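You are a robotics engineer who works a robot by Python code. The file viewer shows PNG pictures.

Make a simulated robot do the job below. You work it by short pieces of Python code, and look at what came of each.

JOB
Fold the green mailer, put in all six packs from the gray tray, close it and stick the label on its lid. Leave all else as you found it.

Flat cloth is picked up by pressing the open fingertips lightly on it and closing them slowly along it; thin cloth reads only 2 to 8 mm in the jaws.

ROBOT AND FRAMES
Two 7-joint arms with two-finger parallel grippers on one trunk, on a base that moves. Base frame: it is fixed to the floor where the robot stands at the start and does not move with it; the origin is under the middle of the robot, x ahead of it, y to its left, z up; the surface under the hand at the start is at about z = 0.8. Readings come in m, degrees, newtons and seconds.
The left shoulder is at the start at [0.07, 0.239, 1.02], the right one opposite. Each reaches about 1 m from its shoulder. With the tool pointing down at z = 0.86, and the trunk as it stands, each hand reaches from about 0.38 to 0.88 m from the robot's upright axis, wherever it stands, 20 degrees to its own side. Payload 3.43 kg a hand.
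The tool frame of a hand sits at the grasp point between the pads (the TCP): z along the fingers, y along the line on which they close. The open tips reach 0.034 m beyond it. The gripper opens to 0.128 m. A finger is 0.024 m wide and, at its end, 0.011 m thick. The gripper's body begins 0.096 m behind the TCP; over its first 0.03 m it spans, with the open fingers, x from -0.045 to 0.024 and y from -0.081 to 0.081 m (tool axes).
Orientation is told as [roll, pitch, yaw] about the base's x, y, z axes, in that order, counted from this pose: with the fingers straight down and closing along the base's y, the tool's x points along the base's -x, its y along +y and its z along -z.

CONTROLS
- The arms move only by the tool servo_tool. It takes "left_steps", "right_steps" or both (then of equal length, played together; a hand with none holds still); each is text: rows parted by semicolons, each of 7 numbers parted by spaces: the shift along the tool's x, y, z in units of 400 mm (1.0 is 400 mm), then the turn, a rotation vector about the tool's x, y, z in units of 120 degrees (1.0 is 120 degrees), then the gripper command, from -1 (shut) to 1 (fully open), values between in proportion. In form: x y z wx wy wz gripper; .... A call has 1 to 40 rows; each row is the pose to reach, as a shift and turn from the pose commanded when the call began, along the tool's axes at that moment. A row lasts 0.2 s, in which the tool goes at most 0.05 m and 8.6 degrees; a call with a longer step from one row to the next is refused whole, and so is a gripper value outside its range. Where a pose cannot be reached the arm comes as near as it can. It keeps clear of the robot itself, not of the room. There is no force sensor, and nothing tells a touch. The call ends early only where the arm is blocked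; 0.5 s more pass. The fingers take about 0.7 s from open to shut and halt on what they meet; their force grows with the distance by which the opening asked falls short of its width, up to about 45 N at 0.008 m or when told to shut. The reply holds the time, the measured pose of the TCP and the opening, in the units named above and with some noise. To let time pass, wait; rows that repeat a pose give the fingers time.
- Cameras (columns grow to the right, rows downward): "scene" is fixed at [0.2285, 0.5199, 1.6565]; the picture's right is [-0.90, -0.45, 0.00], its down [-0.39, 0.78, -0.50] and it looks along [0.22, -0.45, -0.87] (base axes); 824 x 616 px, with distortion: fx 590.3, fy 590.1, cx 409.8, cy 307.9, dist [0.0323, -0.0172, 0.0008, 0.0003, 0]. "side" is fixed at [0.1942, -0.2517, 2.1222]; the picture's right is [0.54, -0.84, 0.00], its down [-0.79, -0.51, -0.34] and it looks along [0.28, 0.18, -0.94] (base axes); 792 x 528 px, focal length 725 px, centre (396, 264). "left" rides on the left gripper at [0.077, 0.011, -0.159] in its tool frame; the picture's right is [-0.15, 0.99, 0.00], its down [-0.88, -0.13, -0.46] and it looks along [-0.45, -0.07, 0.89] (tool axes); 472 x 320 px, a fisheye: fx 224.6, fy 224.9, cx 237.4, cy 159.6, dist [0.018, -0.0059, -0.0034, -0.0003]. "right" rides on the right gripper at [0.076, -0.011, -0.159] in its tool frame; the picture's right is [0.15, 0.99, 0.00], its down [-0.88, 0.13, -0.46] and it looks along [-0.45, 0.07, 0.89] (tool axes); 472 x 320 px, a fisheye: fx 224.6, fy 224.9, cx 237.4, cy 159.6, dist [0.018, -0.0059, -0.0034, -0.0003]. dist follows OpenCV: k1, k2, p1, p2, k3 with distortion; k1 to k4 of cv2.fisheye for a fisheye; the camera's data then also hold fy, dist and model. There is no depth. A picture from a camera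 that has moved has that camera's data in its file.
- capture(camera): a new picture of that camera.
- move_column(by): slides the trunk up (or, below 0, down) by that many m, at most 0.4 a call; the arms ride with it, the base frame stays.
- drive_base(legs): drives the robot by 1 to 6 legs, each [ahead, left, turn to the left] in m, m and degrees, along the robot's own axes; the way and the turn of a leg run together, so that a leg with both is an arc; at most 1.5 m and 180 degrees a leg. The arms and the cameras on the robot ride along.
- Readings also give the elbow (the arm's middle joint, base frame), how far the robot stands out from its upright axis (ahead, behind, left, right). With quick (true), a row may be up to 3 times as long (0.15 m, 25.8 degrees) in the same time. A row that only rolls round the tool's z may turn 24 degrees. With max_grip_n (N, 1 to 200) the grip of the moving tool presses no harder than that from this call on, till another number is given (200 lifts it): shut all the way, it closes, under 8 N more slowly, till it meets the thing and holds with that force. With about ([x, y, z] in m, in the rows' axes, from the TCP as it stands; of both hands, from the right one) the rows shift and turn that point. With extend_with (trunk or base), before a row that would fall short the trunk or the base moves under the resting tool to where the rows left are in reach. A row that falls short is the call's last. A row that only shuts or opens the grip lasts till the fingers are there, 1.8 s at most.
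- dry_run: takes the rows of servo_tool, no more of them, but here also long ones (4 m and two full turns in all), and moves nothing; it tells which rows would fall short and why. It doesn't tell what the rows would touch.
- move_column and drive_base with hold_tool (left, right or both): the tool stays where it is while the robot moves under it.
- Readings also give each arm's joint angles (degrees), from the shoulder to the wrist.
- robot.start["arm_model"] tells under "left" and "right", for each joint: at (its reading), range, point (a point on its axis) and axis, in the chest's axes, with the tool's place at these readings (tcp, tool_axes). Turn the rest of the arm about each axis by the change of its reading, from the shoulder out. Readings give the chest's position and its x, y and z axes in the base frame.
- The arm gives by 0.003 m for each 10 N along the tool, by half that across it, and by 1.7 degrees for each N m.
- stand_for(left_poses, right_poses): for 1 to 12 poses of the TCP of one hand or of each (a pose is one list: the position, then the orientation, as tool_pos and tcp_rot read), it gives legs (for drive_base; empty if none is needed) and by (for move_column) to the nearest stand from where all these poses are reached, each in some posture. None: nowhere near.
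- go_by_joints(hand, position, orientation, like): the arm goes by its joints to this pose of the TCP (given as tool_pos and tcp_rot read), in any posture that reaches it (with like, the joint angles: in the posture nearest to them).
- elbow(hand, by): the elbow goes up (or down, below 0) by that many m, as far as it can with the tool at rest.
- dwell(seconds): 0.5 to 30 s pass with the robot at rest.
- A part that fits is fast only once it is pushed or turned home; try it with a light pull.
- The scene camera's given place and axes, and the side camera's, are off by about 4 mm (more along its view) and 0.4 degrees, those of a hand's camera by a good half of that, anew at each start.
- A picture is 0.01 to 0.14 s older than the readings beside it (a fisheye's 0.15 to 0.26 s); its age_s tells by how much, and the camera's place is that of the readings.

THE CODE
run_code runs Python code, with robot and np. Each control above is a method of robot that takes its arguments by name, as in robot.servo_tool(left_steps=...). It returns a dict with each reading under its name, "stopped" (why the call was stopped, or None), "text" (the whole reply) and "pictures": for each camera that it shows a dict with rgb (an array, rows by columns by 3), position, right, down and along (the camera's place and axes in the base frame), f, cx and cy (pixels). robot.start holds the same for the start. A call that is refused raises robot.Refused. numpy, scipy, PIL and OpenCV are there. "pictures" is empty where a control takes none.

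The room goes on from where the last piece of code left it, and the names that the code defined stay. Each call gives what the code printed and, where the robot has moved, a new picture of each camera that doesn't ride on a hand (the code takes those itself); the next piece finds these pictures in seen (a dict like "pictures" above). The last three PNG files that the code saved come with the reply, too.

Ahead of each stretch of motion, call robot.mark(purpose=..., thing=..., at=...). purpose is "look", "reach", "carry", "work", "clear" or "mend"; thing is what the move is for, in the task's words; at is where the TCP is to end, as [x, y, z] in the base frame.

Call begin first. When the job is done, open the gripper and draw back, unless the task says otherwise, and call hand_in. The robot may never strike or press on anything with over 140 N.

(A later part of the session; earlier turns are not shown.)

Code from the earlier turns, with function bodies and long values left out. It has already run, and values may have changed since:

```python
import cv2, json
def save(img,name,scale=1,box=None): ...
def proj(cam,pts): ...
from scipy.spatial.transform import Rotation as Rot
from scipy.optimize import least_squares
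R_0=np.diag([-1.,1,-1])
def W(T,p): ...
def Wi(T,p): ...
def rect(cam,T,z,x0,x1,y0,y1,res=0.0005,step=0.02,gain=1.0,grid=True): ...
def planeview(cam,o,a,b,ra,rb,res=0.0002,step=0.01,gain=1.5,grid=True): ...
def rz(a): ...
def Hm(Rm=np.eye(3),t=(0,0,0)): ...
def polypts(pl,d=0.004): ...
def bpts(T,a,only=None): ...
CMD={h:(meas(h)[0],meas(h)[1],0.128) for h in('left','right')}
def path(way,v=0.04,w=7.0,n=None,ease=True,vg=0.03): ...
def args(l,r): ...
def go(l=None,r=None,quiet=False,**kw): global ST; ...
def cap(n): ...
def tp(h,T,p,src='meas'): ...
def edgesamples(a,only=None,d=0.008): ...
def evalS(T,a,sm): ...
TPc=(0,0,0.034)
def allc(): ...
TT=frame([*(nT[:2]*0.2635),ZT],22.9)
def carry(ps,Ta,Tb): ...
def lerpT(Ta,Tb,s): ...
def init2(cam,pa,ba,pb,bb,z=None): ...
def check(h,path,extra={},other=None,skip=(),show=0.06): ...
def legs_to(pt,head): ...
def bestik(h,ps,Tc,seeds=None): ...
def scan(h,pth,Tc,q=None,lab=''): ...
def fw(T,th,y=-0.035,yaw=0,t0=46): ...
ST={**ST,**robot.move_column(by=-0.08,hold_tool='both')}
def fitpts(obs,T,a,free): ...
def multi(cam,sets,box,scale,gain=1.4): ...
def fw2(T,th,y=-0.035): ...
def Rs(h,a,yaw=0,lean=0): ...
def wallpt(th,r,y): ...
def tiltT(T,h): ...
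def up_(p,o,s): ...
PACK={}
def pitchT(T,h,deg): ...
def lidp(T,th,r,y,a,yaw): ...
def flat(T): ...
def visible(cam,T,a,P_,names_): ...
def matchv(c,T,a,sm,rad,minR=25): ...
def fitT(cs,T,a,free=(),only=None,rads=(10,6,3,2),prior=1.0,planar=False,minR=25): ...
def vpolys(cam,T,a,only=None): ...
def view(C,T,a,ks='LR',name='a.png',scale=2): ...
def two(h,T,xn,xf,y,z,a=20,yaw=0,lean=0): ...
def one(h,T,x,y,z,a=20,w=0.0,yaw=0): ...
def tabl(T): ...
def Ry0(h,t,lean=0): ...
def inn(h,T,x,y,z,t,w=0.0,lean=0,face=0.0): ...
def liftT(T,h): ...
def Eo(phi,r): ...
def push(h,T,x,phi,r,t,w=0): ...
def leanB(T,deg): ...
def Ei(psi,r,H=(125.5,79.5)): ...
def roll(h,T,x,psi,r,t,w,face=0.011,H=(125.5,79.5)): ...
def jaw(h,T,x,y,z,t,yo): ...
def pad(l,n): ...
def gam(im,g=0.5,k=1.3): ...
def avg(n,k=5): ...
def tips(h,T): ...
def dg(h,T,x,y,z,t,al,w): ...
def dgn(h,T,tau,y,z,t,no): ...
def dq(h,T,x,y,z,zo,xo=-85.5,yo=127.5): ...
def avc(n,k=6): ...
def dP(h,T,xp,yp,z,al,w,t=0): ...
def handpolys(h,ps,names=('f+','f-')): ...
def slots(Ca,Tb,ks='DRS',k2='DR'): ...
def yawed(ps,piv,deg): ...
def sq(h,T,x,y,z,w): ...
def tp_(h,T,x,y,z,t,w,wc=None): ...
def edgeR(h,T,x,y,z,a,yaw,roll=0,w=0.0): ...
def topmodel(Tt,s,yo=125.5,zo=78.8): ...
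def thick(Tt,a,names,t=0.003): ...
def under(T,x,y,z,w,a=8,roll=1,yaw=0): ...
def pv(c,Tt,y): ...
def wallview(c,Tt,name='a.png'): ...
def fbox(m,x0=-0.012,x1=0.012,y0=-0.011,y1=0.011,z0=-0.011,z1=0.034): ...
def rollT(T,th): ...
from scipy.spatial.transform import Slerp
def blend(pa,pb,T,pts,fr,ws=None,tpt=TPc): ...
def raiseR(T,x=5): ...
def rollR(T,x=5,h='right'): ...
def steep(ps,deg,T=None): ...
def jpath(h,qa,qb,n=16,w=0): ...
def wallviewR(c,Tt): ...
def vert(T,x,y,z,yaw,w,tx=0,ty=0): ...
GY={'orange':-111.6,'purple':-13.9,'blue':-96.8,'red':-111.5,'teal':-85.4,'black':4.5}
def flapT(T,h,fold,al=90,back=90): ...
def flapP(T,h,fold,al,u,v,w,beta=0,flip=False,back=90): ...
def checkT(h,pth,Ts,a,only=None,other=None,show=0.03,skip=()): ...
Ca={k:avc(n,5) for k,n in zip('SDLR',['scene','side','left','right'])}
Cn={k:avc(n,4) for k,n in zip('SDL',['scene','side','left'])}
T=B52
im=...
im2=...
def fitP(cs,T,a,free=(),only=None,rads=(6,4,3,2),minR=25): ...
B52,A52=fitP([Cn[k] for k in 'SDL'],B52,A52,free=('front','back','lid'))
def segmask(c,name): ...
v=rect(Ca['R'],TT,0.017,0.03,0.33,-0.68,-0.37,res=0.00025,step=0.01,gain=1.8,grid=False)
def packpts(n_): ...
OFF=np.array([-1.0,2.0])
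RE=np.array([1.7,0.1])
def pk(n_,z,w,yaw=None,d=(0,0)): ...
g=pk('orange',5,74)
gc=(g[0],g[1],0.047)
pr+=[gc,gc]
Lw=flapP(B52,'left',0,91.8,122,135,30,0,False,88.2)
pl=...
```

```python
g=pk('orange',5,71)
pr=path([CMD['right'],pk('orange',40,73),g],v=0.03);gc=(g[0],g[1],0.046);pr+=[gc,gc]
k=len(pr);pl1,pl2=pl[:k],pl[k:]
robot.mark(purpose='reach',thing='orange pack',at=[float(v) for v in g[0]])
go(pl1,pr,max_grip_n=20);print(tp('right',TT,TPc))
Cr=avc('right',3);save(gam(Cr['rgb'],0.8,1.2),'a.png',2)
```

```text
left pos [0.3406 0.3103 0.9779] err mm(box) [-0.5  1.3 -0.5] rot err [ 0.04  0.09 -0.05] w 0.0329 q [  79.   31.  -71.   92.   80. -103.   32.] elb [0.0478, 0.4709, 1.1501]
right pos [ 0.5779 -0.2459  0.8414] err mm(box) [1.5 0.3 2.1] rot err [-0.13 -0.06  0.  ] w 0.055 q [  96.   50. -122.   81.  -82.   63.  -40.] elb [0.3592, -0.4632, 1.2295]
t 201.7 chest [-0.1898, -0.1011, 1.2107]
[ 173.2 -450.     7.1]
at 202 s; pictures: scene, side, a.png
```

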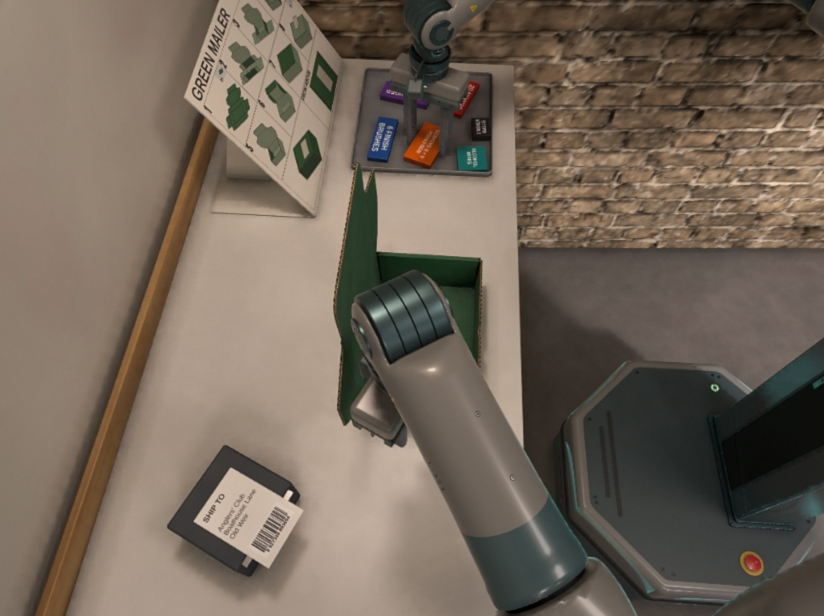

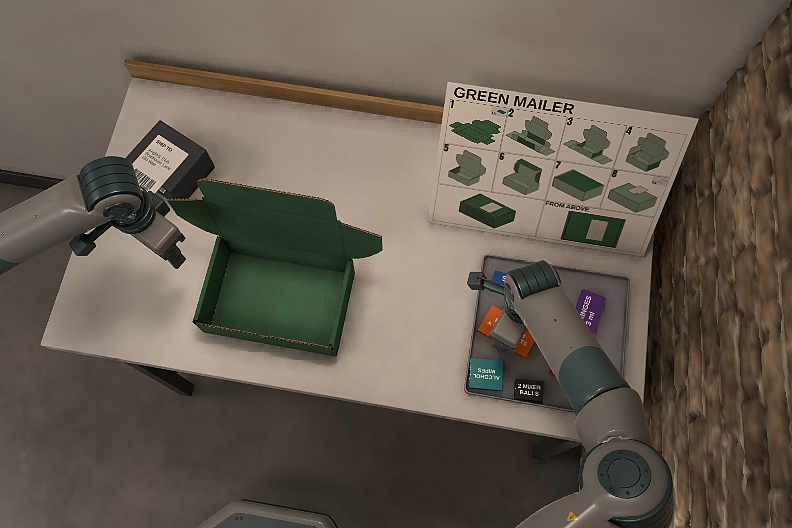

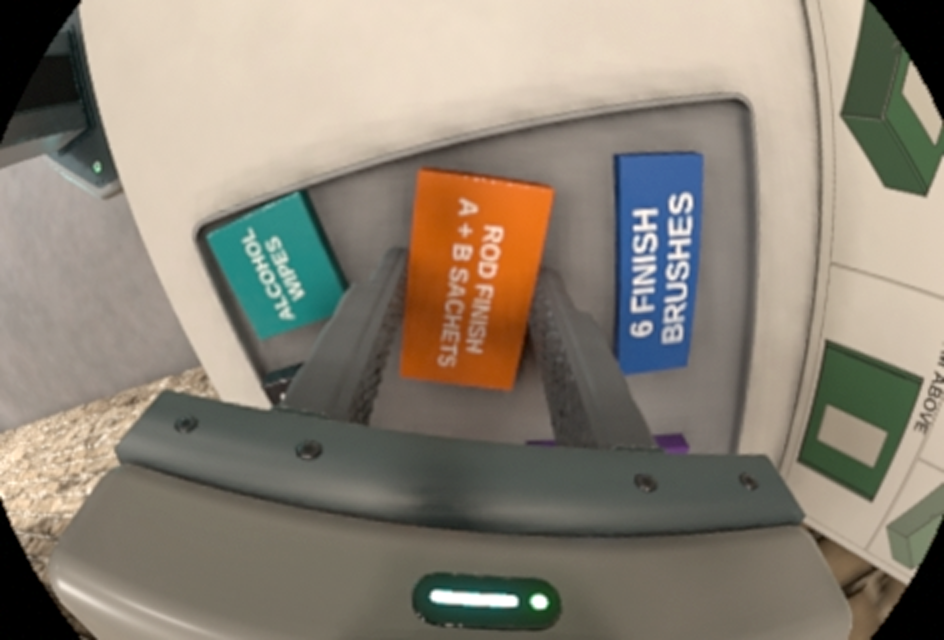

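```python
Cn={k:avc(n,3) for k,n in zip('SD',['scene','side'])}
B53,A53=fitP([Cn[k] for k in 'SD'],B52,A52,free=('front','back'),rads=(3,2))
B52=B53;A52=A53
def tpar(ps):
    p=Wi(TT,ps[0]+ps[1]@np.array(TPc))*1000;M=TT[:3,:3].T@ps[1]@R_0.T;return p,np.degrees(np.arctan2(M[1,0],M[0,0]))
def via(ptray,pbox,zt=112):
    "way points from a pose in the tray to one in the box"
    a,ya=tpar(ptray);b,yb=tpar(pbox);w0,w1=ptray[2]*1000,pbox[2]*1000
    f=lambda s:ya+(yb-ya)*s
    ym=-270;xm=min(b[0]-12-(14 if abs(ya-yb)>45 else 0),(a[0]+b[0])/2+20)
    return [ptray,vert(TT,a[0],a[1],a[2]+22,ya,w0),vert(TT,a[0]+(xm-a[0])*0.25,a[1]+(ym-a[1])*0.22,68,f(0.17),w0+(w1-w0)*0.1),vert(TT,xm,ym,zt,f(0.68),w0+(w1-w0)*0.6),vert(TT,b[0]-5,min(b[1]-45,-150) if b[1]<-60 else b[1]-55,zt+2,f(0.96),w1),vert(TT,b[0],b[1]-6,zt-22,yb,w1),vert(TT,b[0],b[1],b[2]+30,yb,w1),pbox]
def held(n_,ps):
    P=PACK[n_];L=max(P['sx'],P['sy'])/2;w=min(P['sx'],P['sy'])/2
    if n_ in('teal','black'): L=w=0.031
    pts=polypts(np.array([[-L,-w,0.038],[L,-w,0.038],[L,w,0.038],[-L,w,0.038]]));return ps[0]+pts@ps[1].T
from scipy.spatial import cKDTree
def heldcheck(n_,pth):
    tr=cKDTree(np.vstack([v for k,v in bpts(B52,A52).items() if k!='base']));d=[tr.query(held(n_,ps))[0].min() for ps in pth];print('pack to box',np.round(min(d),4),int(np.argmin(d)))
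def boxpose(x,y,z,w,yaw=0): return vert(B52,x-RB[0],y-RB[1],z-RB[2],yaw,w)
RB=np.array([2,0.8,0.5])
pb=boxpose(12,-64,4.5,46)
pr=path(via(CMD['right'],pb),v=0.046,w=8.2);print(len(pr))
fine=path(via(CMD['right'],pb),n=60);check('right',fine,bpts(B52,A52),other=[Lw],show=0.03);heldcheck('orange',fine)
print(robot.dry_run(**args(pl2,pr))['text'])
print([tuple(np.round(np.r_[tpar(p_)[0],tpar(p_)[1]]).astype(int).tolist()) for p_ in pr])
```

```text
fitP [ 0.7 -0.3  0. ] {'front': 87.1, 'back': 88.3} [128, 277] 0.31 (array([156.2, -21.4,   2.2]), -0.5)
19
right {'table': (0.0062, '', 59), 'tray': (-0.0054, 'f+', 0), 'base': (0.004, 'f+', 59), 'lid': (0.0284, 'wrist', 59), 'tuck': (0.0295, 'body', 43), 'feR': (0.0192, 'f-u', 59), 'beR': (0.0187, 'f-u', 57), 'flR': (0.0284, 'wrist', 59), 'oR': (0.0207, 'f-u', 56), 'sR': (0.0142, 'f-u', 57), 'iR': (0.0142, 'f-u', 57)}
pack to box 0.0175 51
every row is in reach
[(172, -450, 29, -112), (169, -436, 53, -104), (165, -419, 63, -97), (162, -402, 73, -89), (158, -384, 82, -81), (153, -367, 90, -73), (149, -349, 97, -66), (145, -331, 103, -58), (141, -311, 107, -50), (140, -290, 111, -43), (140, -266, 112, -35), (143, -243, 113, -27), (148, -218, 113, -19), (154, -189, 114, -12), (161, -148, 114, -5), (165, -107, 102, -1), (166, -88, 67, -1), (166, -86, 24, -1), (166, -86, 6, -1)]
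at 202 s; pictures: scene, side
```

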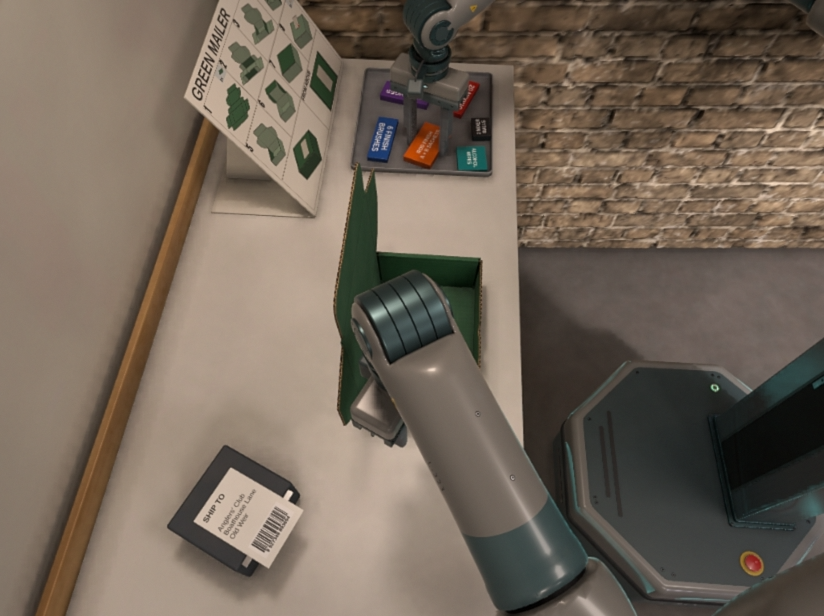

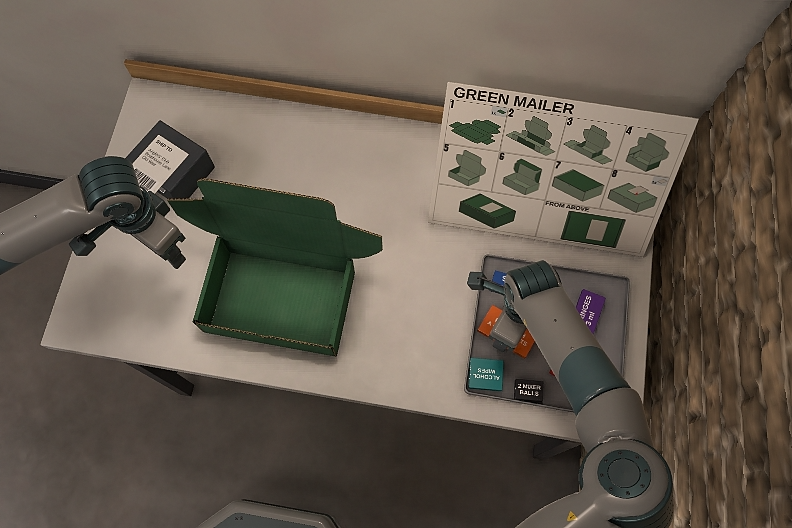

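```python
def via(ptray,pbox,zt=116):
    "way points from a pose in the tray to one in the box"
    a,ya=tpar(ptray);b,yb=tpar(pbox);w0,w1=ptray[2]*1000,pbox[2]*1000
    f=lambda s:ya+(yb-ya)*s
    ym=-270;xm=min(b[0]-12-(14 if abs(ya-yb)>45 else 0),(a[0]+b[0])/2+20)
    return [ptray,vert(TT,a[0],a[1],a[2]+22,ya,w0),vert(TT,a[0]+(xm-a[0])*0.25,a[1]+(ym-a[1])*0.22,68,f(0.17),w0+(w1-w0)*0.1),vert(TT,xm,ym,zt,f(0.68),w0+(w1-w0)*0.6),vert(TT,b[0]-4,b[1]-42,zt+1,f(0.97),w1),vert(TT,b[0],b[1]-2,zt-24,yb,w1),vert(TT,b[0],b[1],b[2]+30,yb,w1),pbox]
def soft(pth,d=0.008):
    "one more row shortly before the end"
    a,b=pth[-2],pth[-1];L=np.linalg.norm(a[0]-b[0])
    return pth if L<1.5*d else pth[:-1]+[(b[0]+(a[0]-b[0])*d/L*0.6,b[1],b[2]),b]
pr=soft(path(via(CMD['right'],pb),v=0.044,w=8.2));print(len(pr))
fine=path(via(CMD['right'],pb),n=60);heldcheck('orange',fine)
robot.mark(purpose='carry',thing='orange pack into the green mailer',at=[float(v) for v in pb[0]])
go(pl2,pr);print(tp('right',B52,TPc))
Cr=avc('right',3);save(multi(Cr,[vpolys(Cr,B52,A52)],(0,0,472,320),2),'a.png')
```

```text
20
pack to box 0.0226 59
left pos [0.3816 0.4092 1.0378] err mm(box) [-0.1  1.4  1.1] rot err [-0.11  0.09 -0.16] w 0.031 q [  88.   30.  -73.   70.   84. -105.  -52.] elb [0.0588, 0.4691, 1.2021]
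right pos [0.4303 0.0875 0.8417] err mm(box) [1.3 1.  1.2] rot err [-0.41  0.18 -0.39] w 0.055 q [  92.   17. -114.   84.  -85.   67. -113.] elb [0.3863, -0.2245, 1.2121]
t 207.0 chest [-0.1904, -0.099, 1.2075]
[ 11.2 -64.1   5.2]
at 207 s; pictures: scene, side, a.png
```

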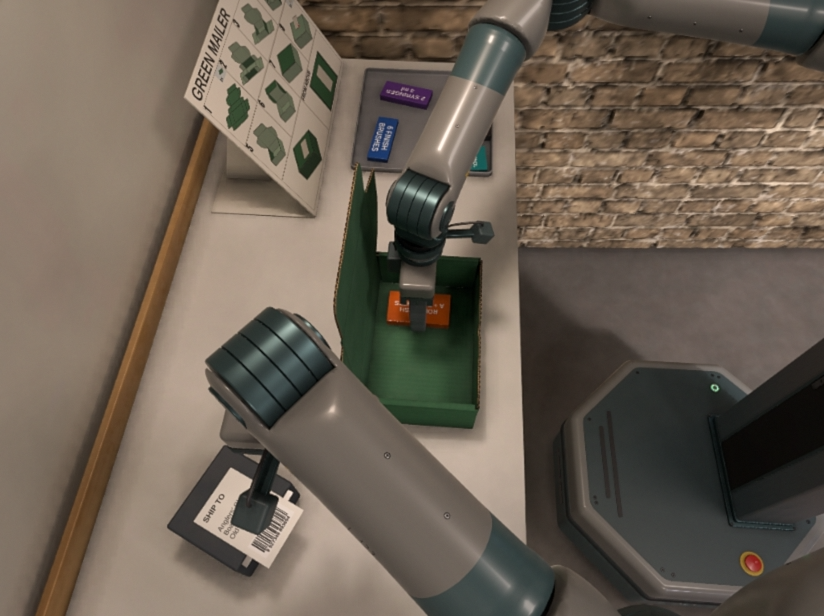

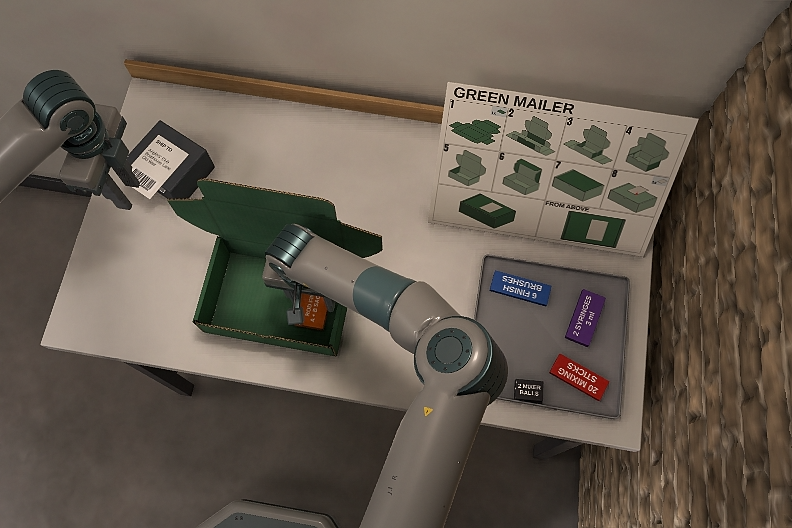

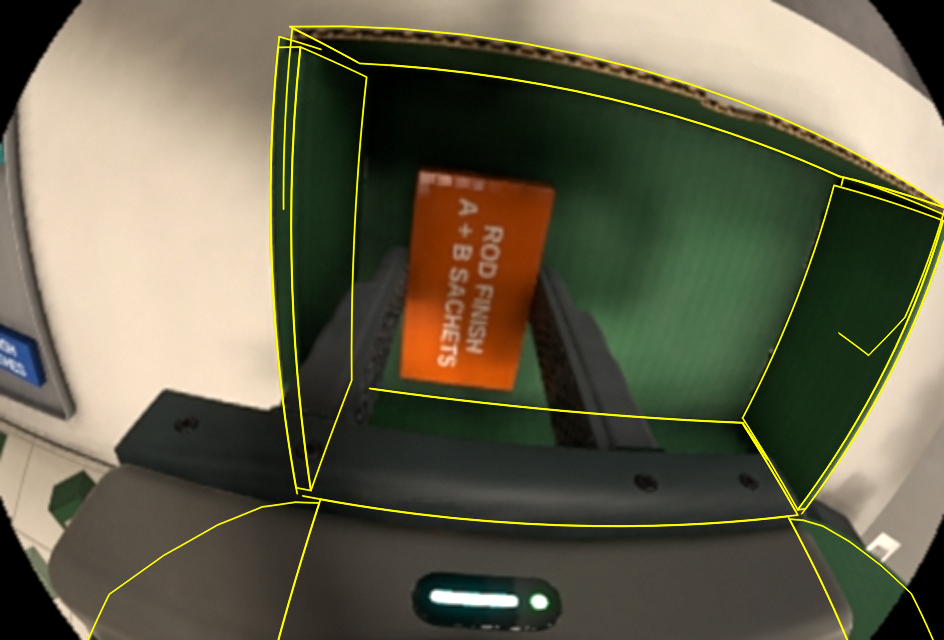

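```python
def fetch(n_,wrel,wopen,z=5,yaw=None,d=(0,0),run=True,close=True):
    "let go in the box, travel to the next pack and grip it"
    c=CMD['right'];o=(c[0],c[1],wrel/1000);g=pk(n_,z,wopen,yaw,d);wd=min(PACK[n_]['sx'],PACK[n_]['sy']) if n_!='black' else PACK[n_]['sy']
    way=via(g,o,zt=108)[::-1];pr=[o]+soft(path(way,v=0.046,w=8.2));fine=path(way,n=60)
    check('right',fine,{**bpts(B52,A52),**{k:packpts(k) for k in LEFT}},other=[CMD['left']],show=0.015)
    if close: gc=(g[0],g[1],wd-0.009);pr+=[gc]
    t_=robot.dry_run(**args(None,pr))['text'];print(len(pr),t_)
    if run and t_.startswith('every'):
        robot.mark(purpose='reach',thing=n_+' pack (after letting go of the last one)',at=[float(v) for v in g[0]]);go(None,pr);print(tp('right',TT,TPc))
    return pr
LEFT=['purple','blue','red','teal','black']
pr=fetch('purple',63,68,run=False)
```

```text
right {'table': (0.005, '', 59), 'tray': (-0.0038, 'f-', 58), 'base': (0.0099, 'f+', 0), 'feR': (0.0113, 'f-u', 0), 'beR': (0.0102, 'f-u', 0), 'oR': (0.0122, 'f-u', 0), 'sR': (0.0057, 'f-u', 0), 'iR': (0.0057, 'f-u', 0), 'purple': (0.0104, 'f-', 57)}
18 every row is in reach
at 207 s; pictures: scene, side
```

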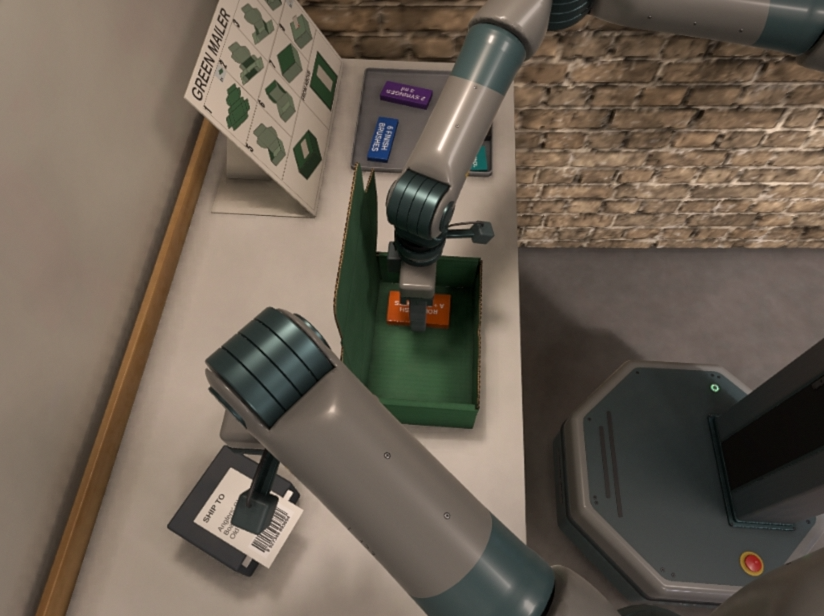

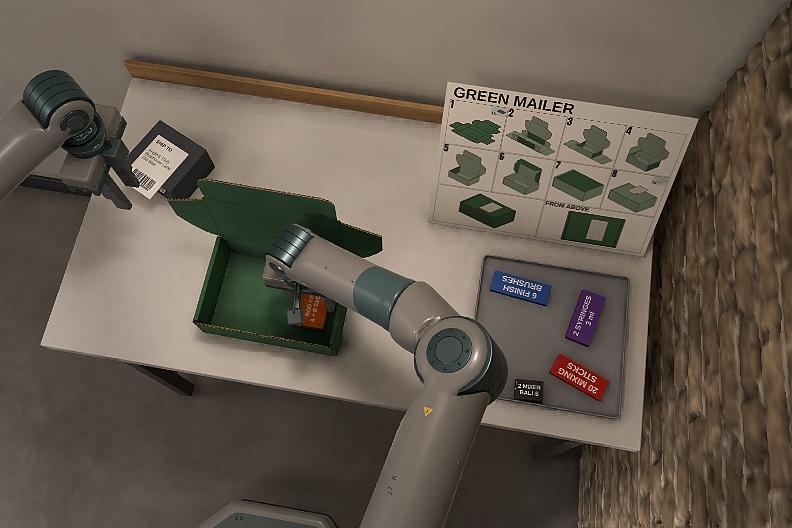

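```python
def lagged(h,pth,k=4,tau=0.13):
    "the rows as the arm will follow them: straight between rows, smoothed"
    P=[CMD[h]]+list(pth)+[pth[-1]]*2;out=[];p=P[0][0].copy();r=Rot.from_matrix(P[0][1]);al=1-np.exp(-0.2/k/tau)
    for a,b in zip(P[:-1],P[1:]):
        S=Slerp([0,1],Rot.from_matrix([a[1],b[1]]))
        for s in np.arange(1,k+1)/k:
            p=p+(a[0]+(b[0]-a[0])*s-p)*al;r=r*Rot.from_rotvec((r.inv()*S(s)).as_rotvec()*al);out.append((p.copy(),r.as_matrix(),a[2]+(b[2]-a[2])*s))
    return out
def via(ptray,pbox,zt=116,up=22):
    a,ya=tpar(ptray);b,yb=tpar(pbox);w0,w1=ptray[2]*1000,pbox[2]*1000
    f=lambda s:ya+(yb-ya)*s
    ym=-270;xm=min(b[0]-12-(14 if abs(ya-yb)>45 else 0),(a[0]+b[0])/2+20)
    return [ptray,vert(TT,a[0],a[1],a[2]+up,ya,w0),vert(TT,a[0]+(xm-a[0])*0.22,a[1]+(ym-a[1])*0.2,50+up*0.8,f(0.17),w0+(w1-w0)*0.1),vert(TT,xm,ym,zt,f(0.68),w0+(w1-w0)*0.6),vert(TT,b[0]-4,b[1]-42,zt+1,f(0.97),w1),vert(TT,b[0],b[1]-2,zt-24,yb,w1),vert(TT,b[0],b[1],b[2]+30,yb,w1),pbox]
def fetch(n_,wrel,wopen,z=5,yaw=None,d=(0,0),run=True,close=True,wd=None):
    c=CMD['right'];o=(c[0],c[1],wrel/1000);g=pk(n_,z,wopen,yaw,d)
    if wd is None: wd=min(PACK[n_]['sx'],PACK[n_]['sy'])
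    way=via(g,o,zt=112,up=42)[::-1];pr=[o]+soft(path(way,v=0.046,w=8.2))
    r=check('right',lagged('right',pr)[4:],{**bpts(B52,A52),**{k:packpts(k) for k in LEFT}},other=[CMD['left']],show=0.015)
    ok=min(v[0] for k,v in r.items() if k not in('table','tray','base'))>0.003
    if close: gc=(g[0],g[1],wd-0.009);pr+=[gc]
    t_=robot.dry_run(**args(None,pr))['text'];print(len(pr),t_,ok)
    if run and ok and t_.startswith('every'):
        robot.mark(purpose='reach',thing=n_+' pack (after letting go of the last one)',at=[float(v) for v in g[0]]);go(None,pr);print(tp('right',TT,TPc))
        Cr=avc('right',3);save(gam(Cr['rgb'],0.8,1.2),'a.png',2);RP[n_]=Cr
    return pr
RP={}
pr=fetch('purple',63,68)
```

```text
right {'table': (0.0052, '', 75), 'tray': (-0.004, 'f-', 66), 'base': (0.0059, 'f+', 0), 'feR': (0.0112, 'f-u', 0), 'beR': (0.0102, 'f-u', 0), 'oR': (0.0088, 'f-', 11), 'sR': (0.0024, 'f-', 10), 'iR': (0.0024, 'f-', 10), 'purple': (0.0086, 'f-', 63)}
19 every row is in reach False
at 207 s; pictures: scene, side
```

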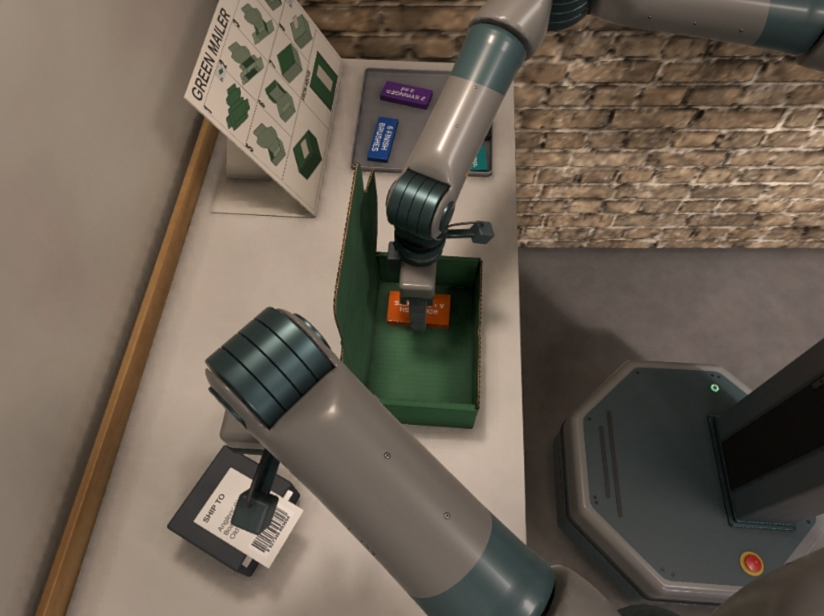

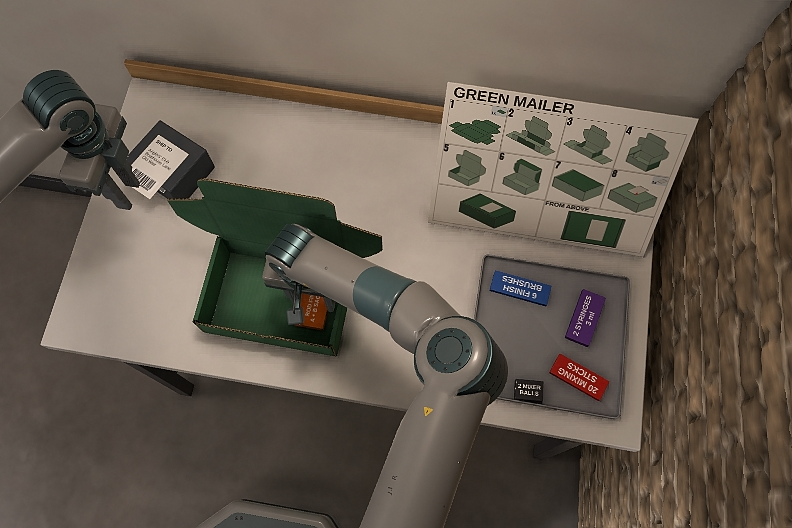

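```python
def fetch(n_,wrel,wopen,z=5,yaw=None,d=(0,0),run=True,close=True,wd=None):
    c=CMD['right'];o=(c[0],c[1],wrel/1000);g=pk(n_,z,wopen,yaw,d)
    if wd is None: wd=min(PACK[n_]['sx'],PACK[n_]['sy'])
    way=via(g,o,zt=122,up=42);b,yb=tpar(o)
    if b[1]<-50: way[-3]=vert(TT,b[0],b[1]+3,108,yb,wrel);way[-4]=vert(TT,b[0]-4,b[1]-36,130,tpar(way[-4])[1],wrel)
    way=way[::-1];pr=[o]+soft(path(way,v=0.046,w=8.2))
    r=check('right',lagged('right',pr)[4:],{**bpts(B52,A52),**{k:packpts(k) for k in LEFT}},other=[CMD['left']],show=0.015)
    ok=min(v[0] for k,v in r.items() if k not in('table','tray','base'))>0.004
    if close: gc=(g[0],g[1],wd-0.009);pr+=[gc]
    t_=robot.dry_run(**args(None,pr))['text'];print(len(pr),t_,ok)
    if run and ok and t_.startswith('every'):
        robot.mark(purpose='reach',thing=n_+' pack (after letting go of the last one)',at=[float(v) for v in g[0]]);go(None,pr);print(tp('right',TT,TPc))
        Cr=avc('right',3);save(gam(Cr['rgb'],0.8,1.2),'a.png',2);RP[n_]=Cr
    return pr
pr=fetch('purple',63,68)
```

```text
right {'table': (0.0052, '', 75), 'tray': (-0.004, 'f-', 66), 'base': (0.006, 'f-', 0), 'feR': (0.0112, 'f-u', 0), 'beR': (0.0102, 'f-u', 0), 'oR': (0.0122, 'f-u', 0), 'sR': (0.0057, 'f-u', 0), 'iR': (0.0057, 'f-u', 0), 'purple': (0.0084, 'f-', 63)}
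19 every row is in reach True
left pos [0.3824 0.4077 1.0374] err mm(box) [ 0.2 -0.3  0.7] rot err [-0.01  0.1  -0.06] w 0.031 q [  87.   30.  -73.   70.   83. -105.  -52.] elb [0.0588, 0.4675, 1.2033]
right pos [ 0.6757 -0.3532  0.8398] err mm(box) [ 0.5 -0.1  0.5] rot err [-0.1   0.02 -0.1 ] w 0.0435 q [  87.   48. -111.   50.  -76.   71. -166.] elb [0.3607, -0.4473, 1.183]
t 213.8 chest [-0.1899, -0.1023, 1.2111]
[ 221.5 -586.9    5.5]
at 214 s; pictures: scene, side, a.png
```

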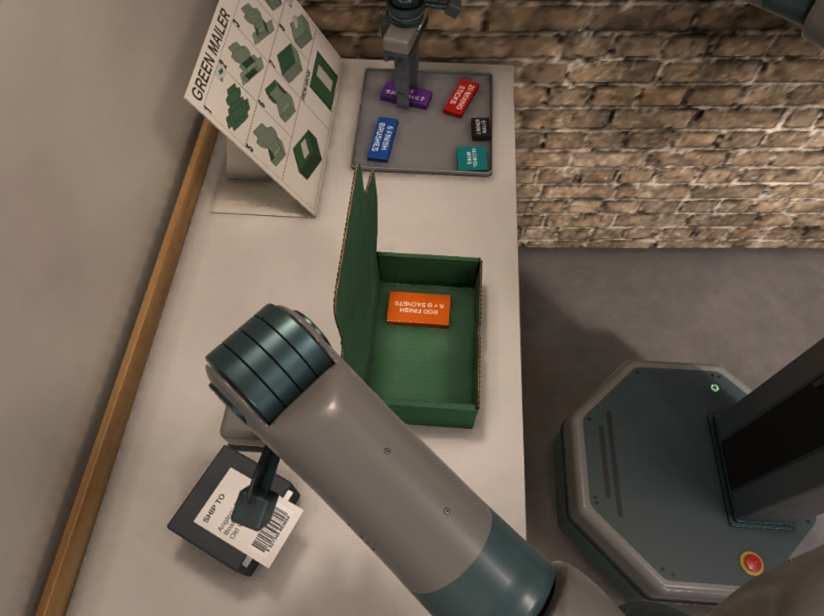

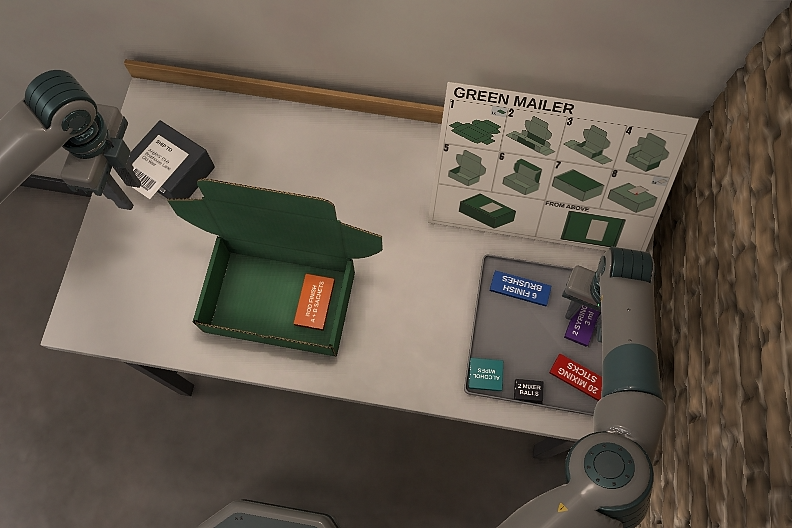

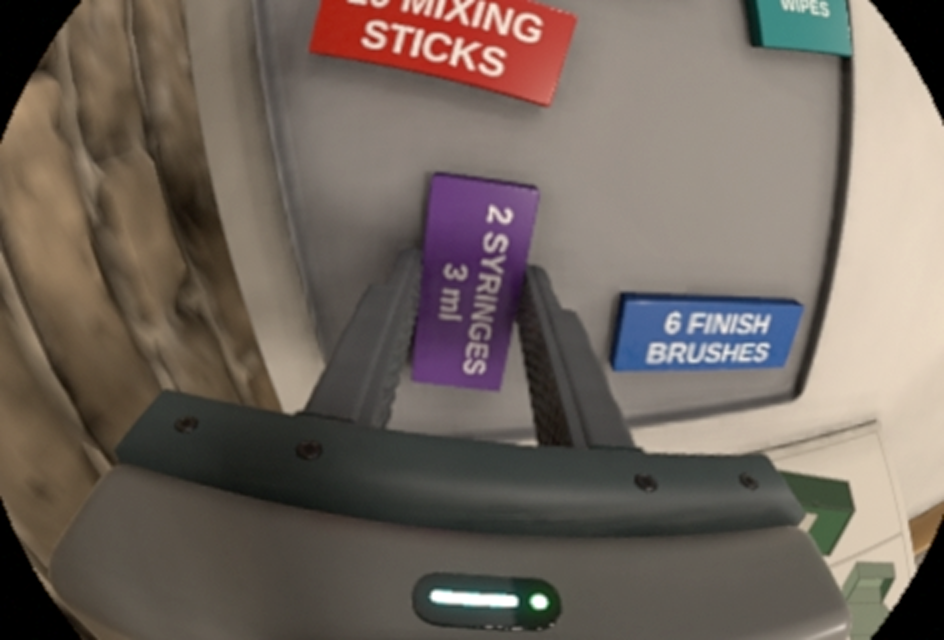

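```python
def place(n_,x,y,z,yaw=0,run=True):
    pb=boxpose(x,y,z,CMD['right'][2]*1000,yaw);way=via(CMD['right'],pb,zt=118,up=24)
    b,yb=tpar(pb);way[-3]=vert(TT,b[0],b[1]-2,max(94,b[2]+55),yb,pb[2]*1000)
    pr=soft(path(way,v=0.045,w=8.2));lg=lagged('right',pr)
    r=check('right',lg[4:],bpts(B52,A52),other=[CMD['left']],show=0.015);heldcheck(n_,lg)
    ok=min(v[0] for k,v in r.items() if k not in('table','tray','base'))>0.004
    t_=robot.dry_run(**args(None,pr))['text'];print(len(pr),t_,ok)
    if run and ok and t_.startswith('every'):
        robot.mark(purpose='carry',thing=n_+' pack into the green mailer',at=[float(v) for v in pb[0]]);go(None,pr);print('in box',tp('right',B52,TPc))
        LEFT.remove(n_);Cr=avc('right',3);save(multi(Cr,[vpolys(Cr,B52,A52)],(0,0,472,320),2),'b.png');return True
    return False
w0=ST['right_grip_width']
if place('purple',12,7.5,3.3) and abs(ST['right_grip_width']-w0)<0.002 and abs(tp('right',B52,TPc)[1]-7.5)<2.5:
    pr=fetch('blue',52,60,z=4.2)
```

```text
right {'table': (0.0052, '', 79), 'tray': (0.0048, 'f-', 0), 'base': (0.003, 'f-', 79)}
pack to box 0.0225 78
19 every row is in reach True
left pos [0.3823 0.4102 1.0375] err mm(box) [0.9 2.1 0.8] rot err [-0.11  0.09 -0.06] w 0.031 q [  88.   30.  -73.   70.   84. -105.  -52.] elb [0.0585, 0.4678, 1.2017]
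right pos [0.4037 0.1542 0.8396] err mm(box) [2.1 1.4 0.3] rot err [-0.11  0.09 -0.29] w 0.0435 q [  92.    9. -114.   78.  -84.   67. -111.] elb [0.3716, -0.1614, 1.2045]
t 218.6 chest [-0.1897, -0.0999, 1.2071]
in box [12.1  7.9  3.1]
right {'table': (0.0044, '', 83), 'tray': (-0.004, 'f-', 74), 'base': (0.0048, 'f+', 0), 'blue': (0.0071, 'f+', 72)}
21 every row is in reach True
left pos [0.3815 0.4077 1.0377] err mm(box) [-0.6  0.   1. ] rot err [-0.01  0.1  -0.06] w 0.031 q [  88.   30.  -73.   70.   84. -105.  -52.] elb [0.0585, 0.4678, 1.2017]
right pos [ 0.6609 -0.2229  0.8391] err mm(box) [0.  1.1 0.6] rot err [ 0.   0.  -0.1] w 0.0387 q [  91.   39. -119.   55.  -72.   67.  -70.] elb [0.3829, -0.3853, 1.1989]
t 225.5 chest [-0.1887, -0.1012, 1.2081]
[ 258.6 -461.1    4.8]
at 226 s; pictures: scene, side, b.png, a.png
```

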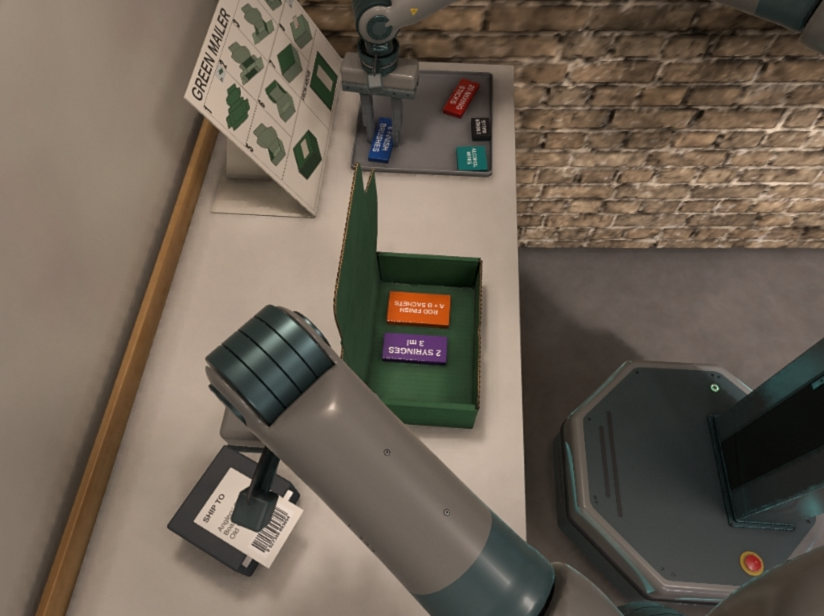

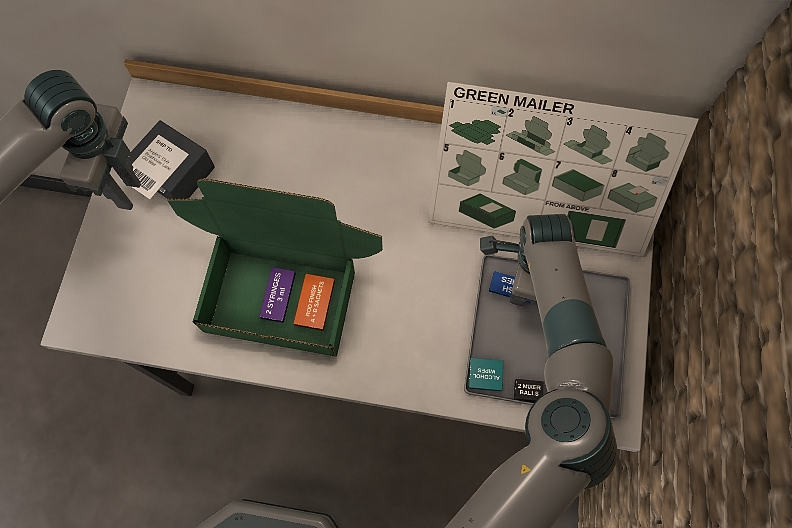

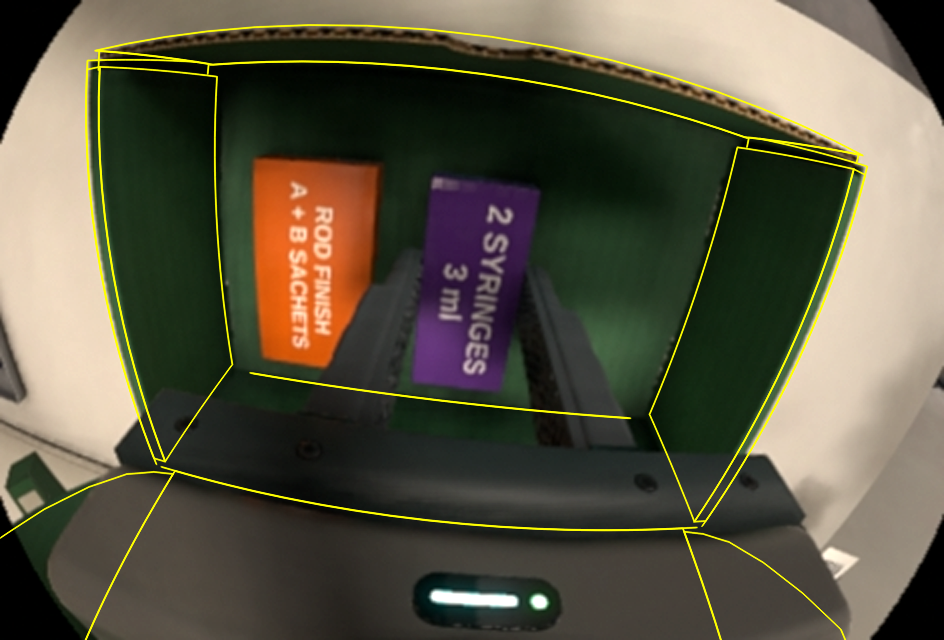

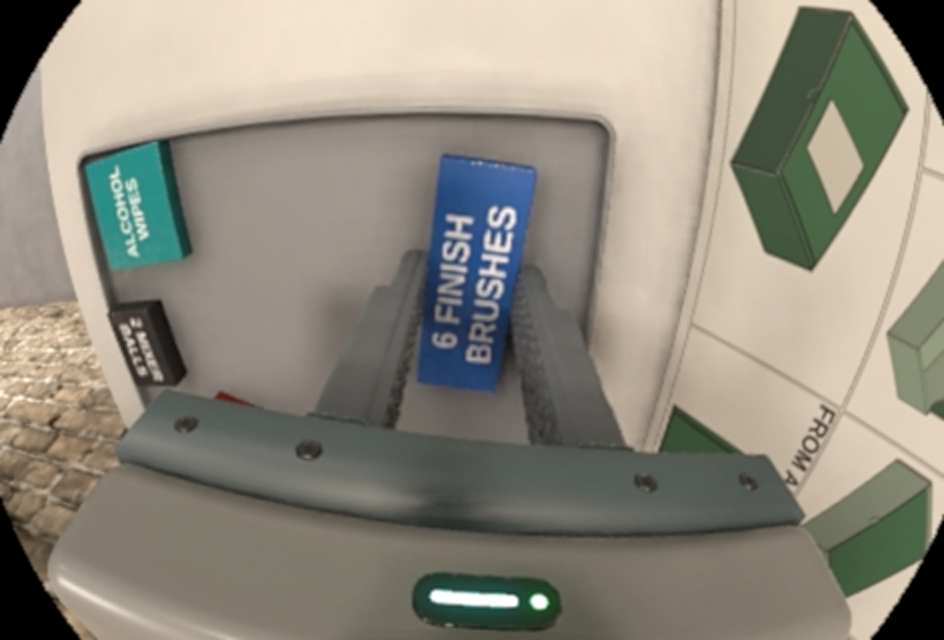

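```python
w0=ST['right_grip_width']
if place('blue',12,71,2.8) and abs(ST['right_grip_width']-w0)<0.002 and abs(tp('right',B52,TPc)[1]-71)<2.5:
    RP['inbox']=avc('right',4)
    pr=fetch('red',47,62,z=4.5)
Cn={k:avc(n,4) for k,n in zip('SD',['scene','side'])}
save(np.hstack([rect(c_,B52,0.016,-0.09,0.09,-0.125,0.125,res=0.0004,step=0.02,gain=1.7) for c_ in (Cn['S'],Cn['D'],RP['inbox'])]),'c.png')
```

```text
right {'table': (0.0047, '', 87), 'tray': (0.007, 'f+', 0), 'base': (0.0025, 'f-', 87)}
pack to box 0.0177 85
21 every row is in reach True
left pos [0.3823 0.4083 1.037 ] err mm(box) [0.3 0.3 0.3] rot err [-0.11  0.09 -0.06] w 0.031 q [  87.   30.  -73.   70.   83. -105.  -52.] elb [0.059, 0.4688, 1.2048]
right pos [0.3806 0.2127 0.8376] err mm(box) [ 3.   0.8 -1.2] rot err [-0.1  -0.01 -0.29] w 0.0387 q [  90.    1. -113.   70.  -82.   68. -111.] elb [0.3492, -0.106, 1.2007]
t 230.8 chest [-0.1896, -0.0982, 1.2112]
in box [13.1 70.8  1.1]
right {'table': (0.0047, '', 95), 'tray': (-0.0055, 'f-', 89), 'base': (0.0043, 'f-', 0), 'feL': (0.0135, 'f+u', 0), 'oL': (0.0148, 'f+u', 0), 'sL': (0.0083, 'f+u', 0), 'iL': (0.0083, 'f+u', 0), 'red': (0.0078, 'f+', 84)}
24 every row is in reach True
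left pos [0.3829 0.4074 1.0379] err mm(box) [ 0.6 -0.7  1.2] rot err [-0.01  0.1  -0.06] w 0.031 q [  88.   30.  -75.   70.   85. -104.  -52.] elb [0.0593, 0.4669, 1.2048]
right pos [ 0.5708 -0.3958  0.8401] err mm(box) [0.5 0.6 1.3] rot err [-0.03 -0.1  -0.2 ] w 0.0389 q [  97.   65. -122.   82.  -83.   65.  -53.] elb [0.3031, -0.5591, 1.2142]
t 238.8 chest [-0.1903, -0.1023, 1.2062]
[ 108.4 -585.3    5.8]
at 239 s; pictures: scene, side, b.png, a.png, c.png
```

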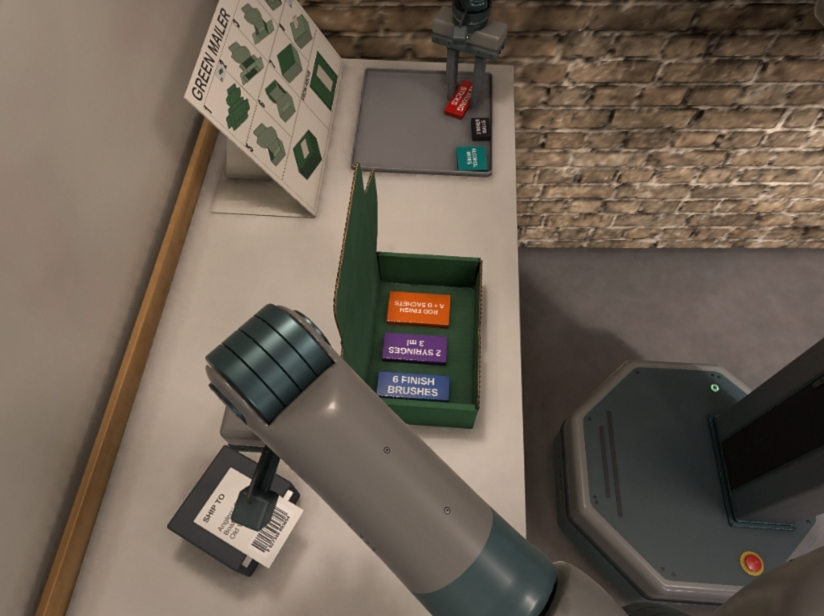

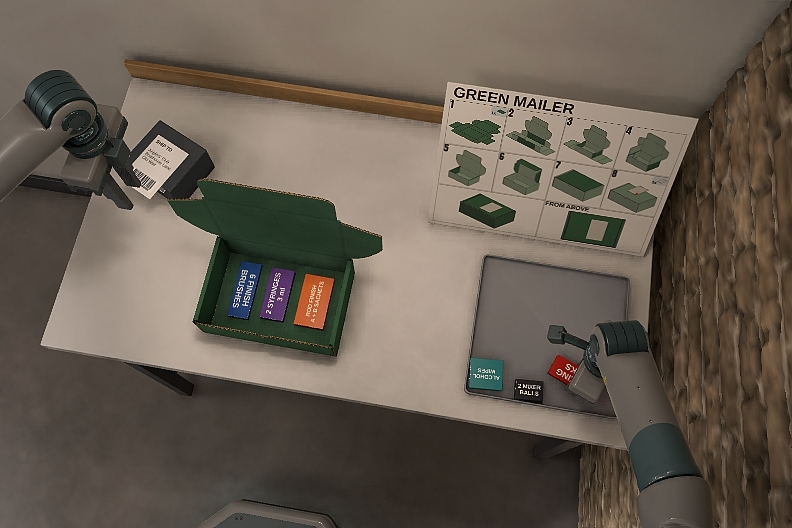

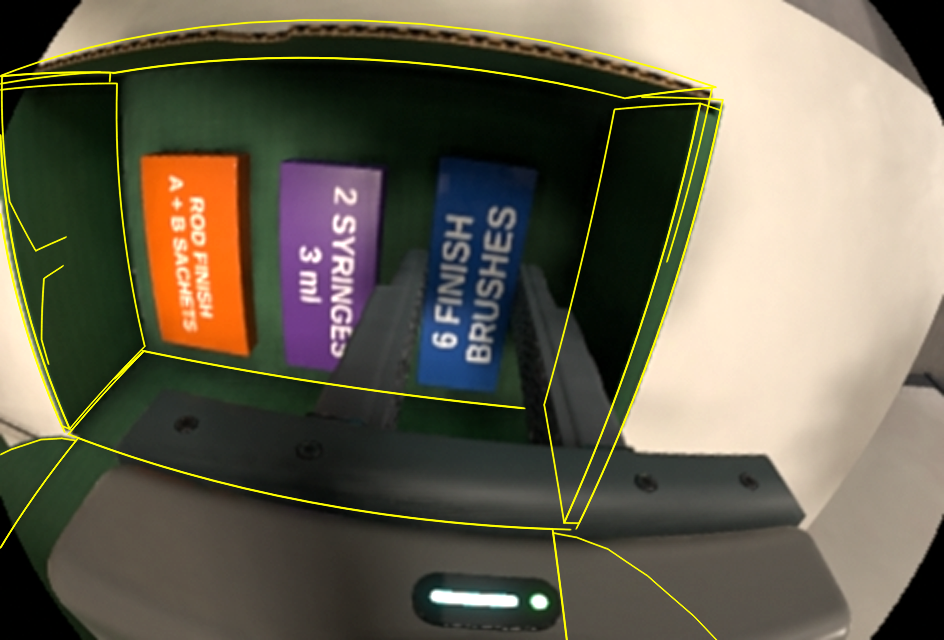

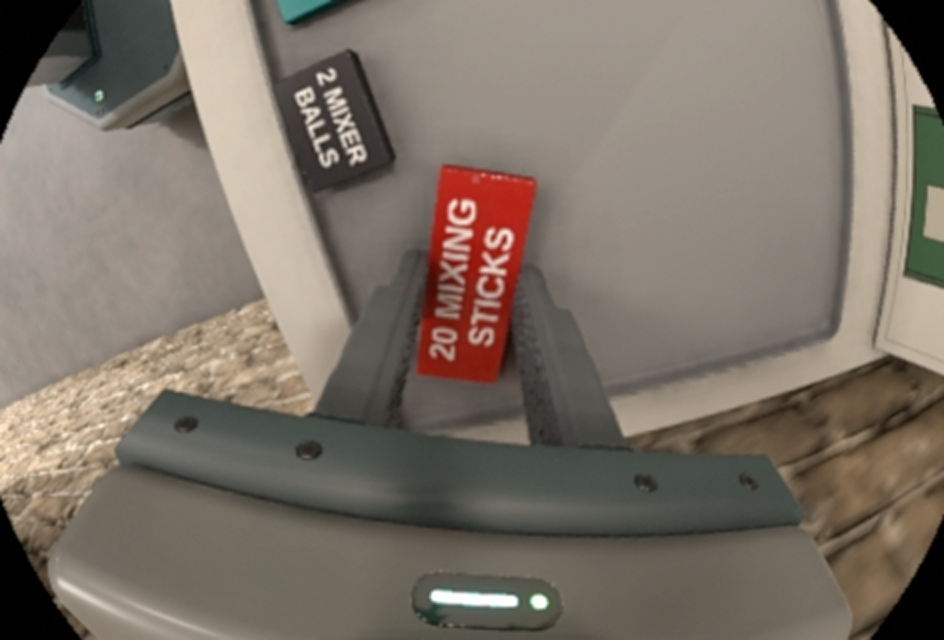

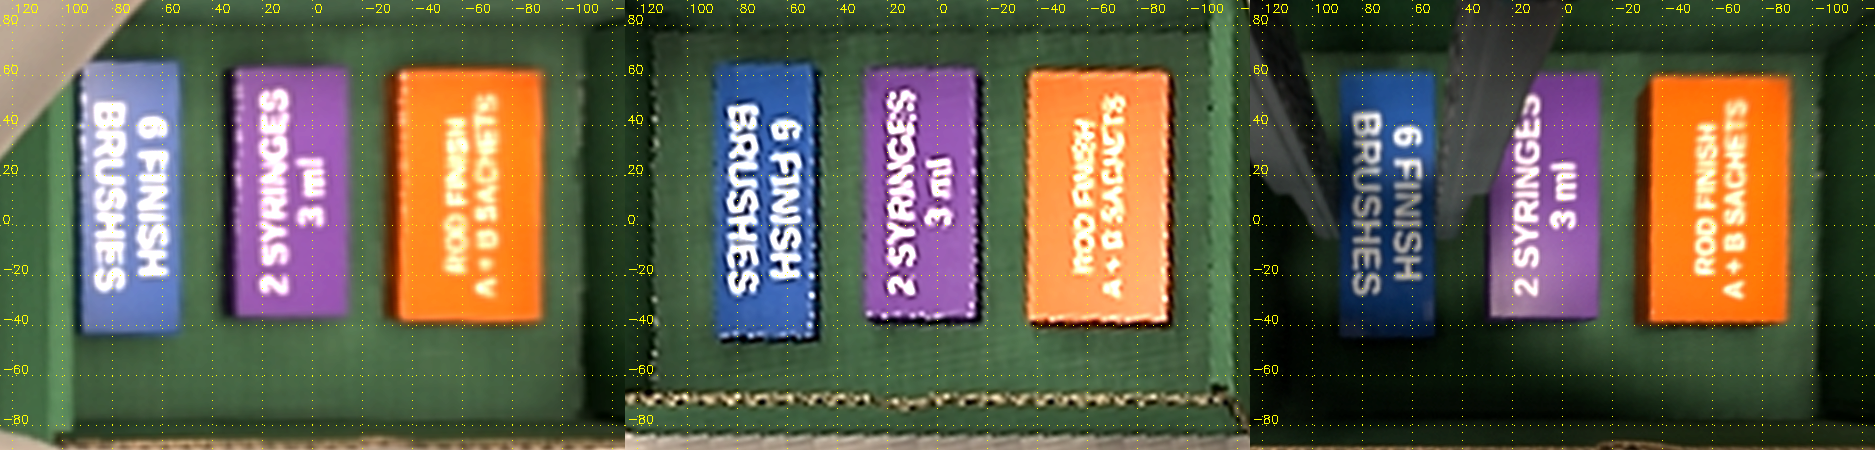

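```python
w0=ST['right_grip_width']
if place('red',12,8,17.8) and abs(ST['right_grip_width']-w0)<0.002 and abs(tp('right',B52,TPc)[1]-8)<2.5:
    RE=np.array([0.7,0.4])
    pr=fetch('black',49,64,z=7,d=(2,0),wd=0.0488)
```

```text
right {'tray': (0.0074, 'f+', 0)}
pack to box 0.0226 87
20 every row is in reach True
left pos [0.3828 0.4095 1.0384] err mm(box) [1.2 1.3 1.7] rot err [-0.11  0.09 -0.06] w 0.031 q [  88.   30.  -75.   70.   85. -104.  -52.] elb [0.058, 0.4682, 1.2047]
right pos [0.4026 0.1534 0.8542] err mm(box) [0.8 0.5 0.4] rot err [-0.09 -0.11 -0.39] w 0.0389 q [  91.   10. -111.   79.  -85.   70. -111.] elb [0.3718, -0.1676, 1.2093]
t 244.2 chest [-0.189, -0.0987, 1.2091]
in box [10.9  7.6 17.7]
right {'table': (0.0072, '', 75), 'tray': (-0.0046, 'f+', 67), 'teal': (0.0025, 'f+', 64), 'black': (0.0041, 'f-', 63)}
19 every row is in reach False
at 244 s; pictures: scene, side, b.png
```

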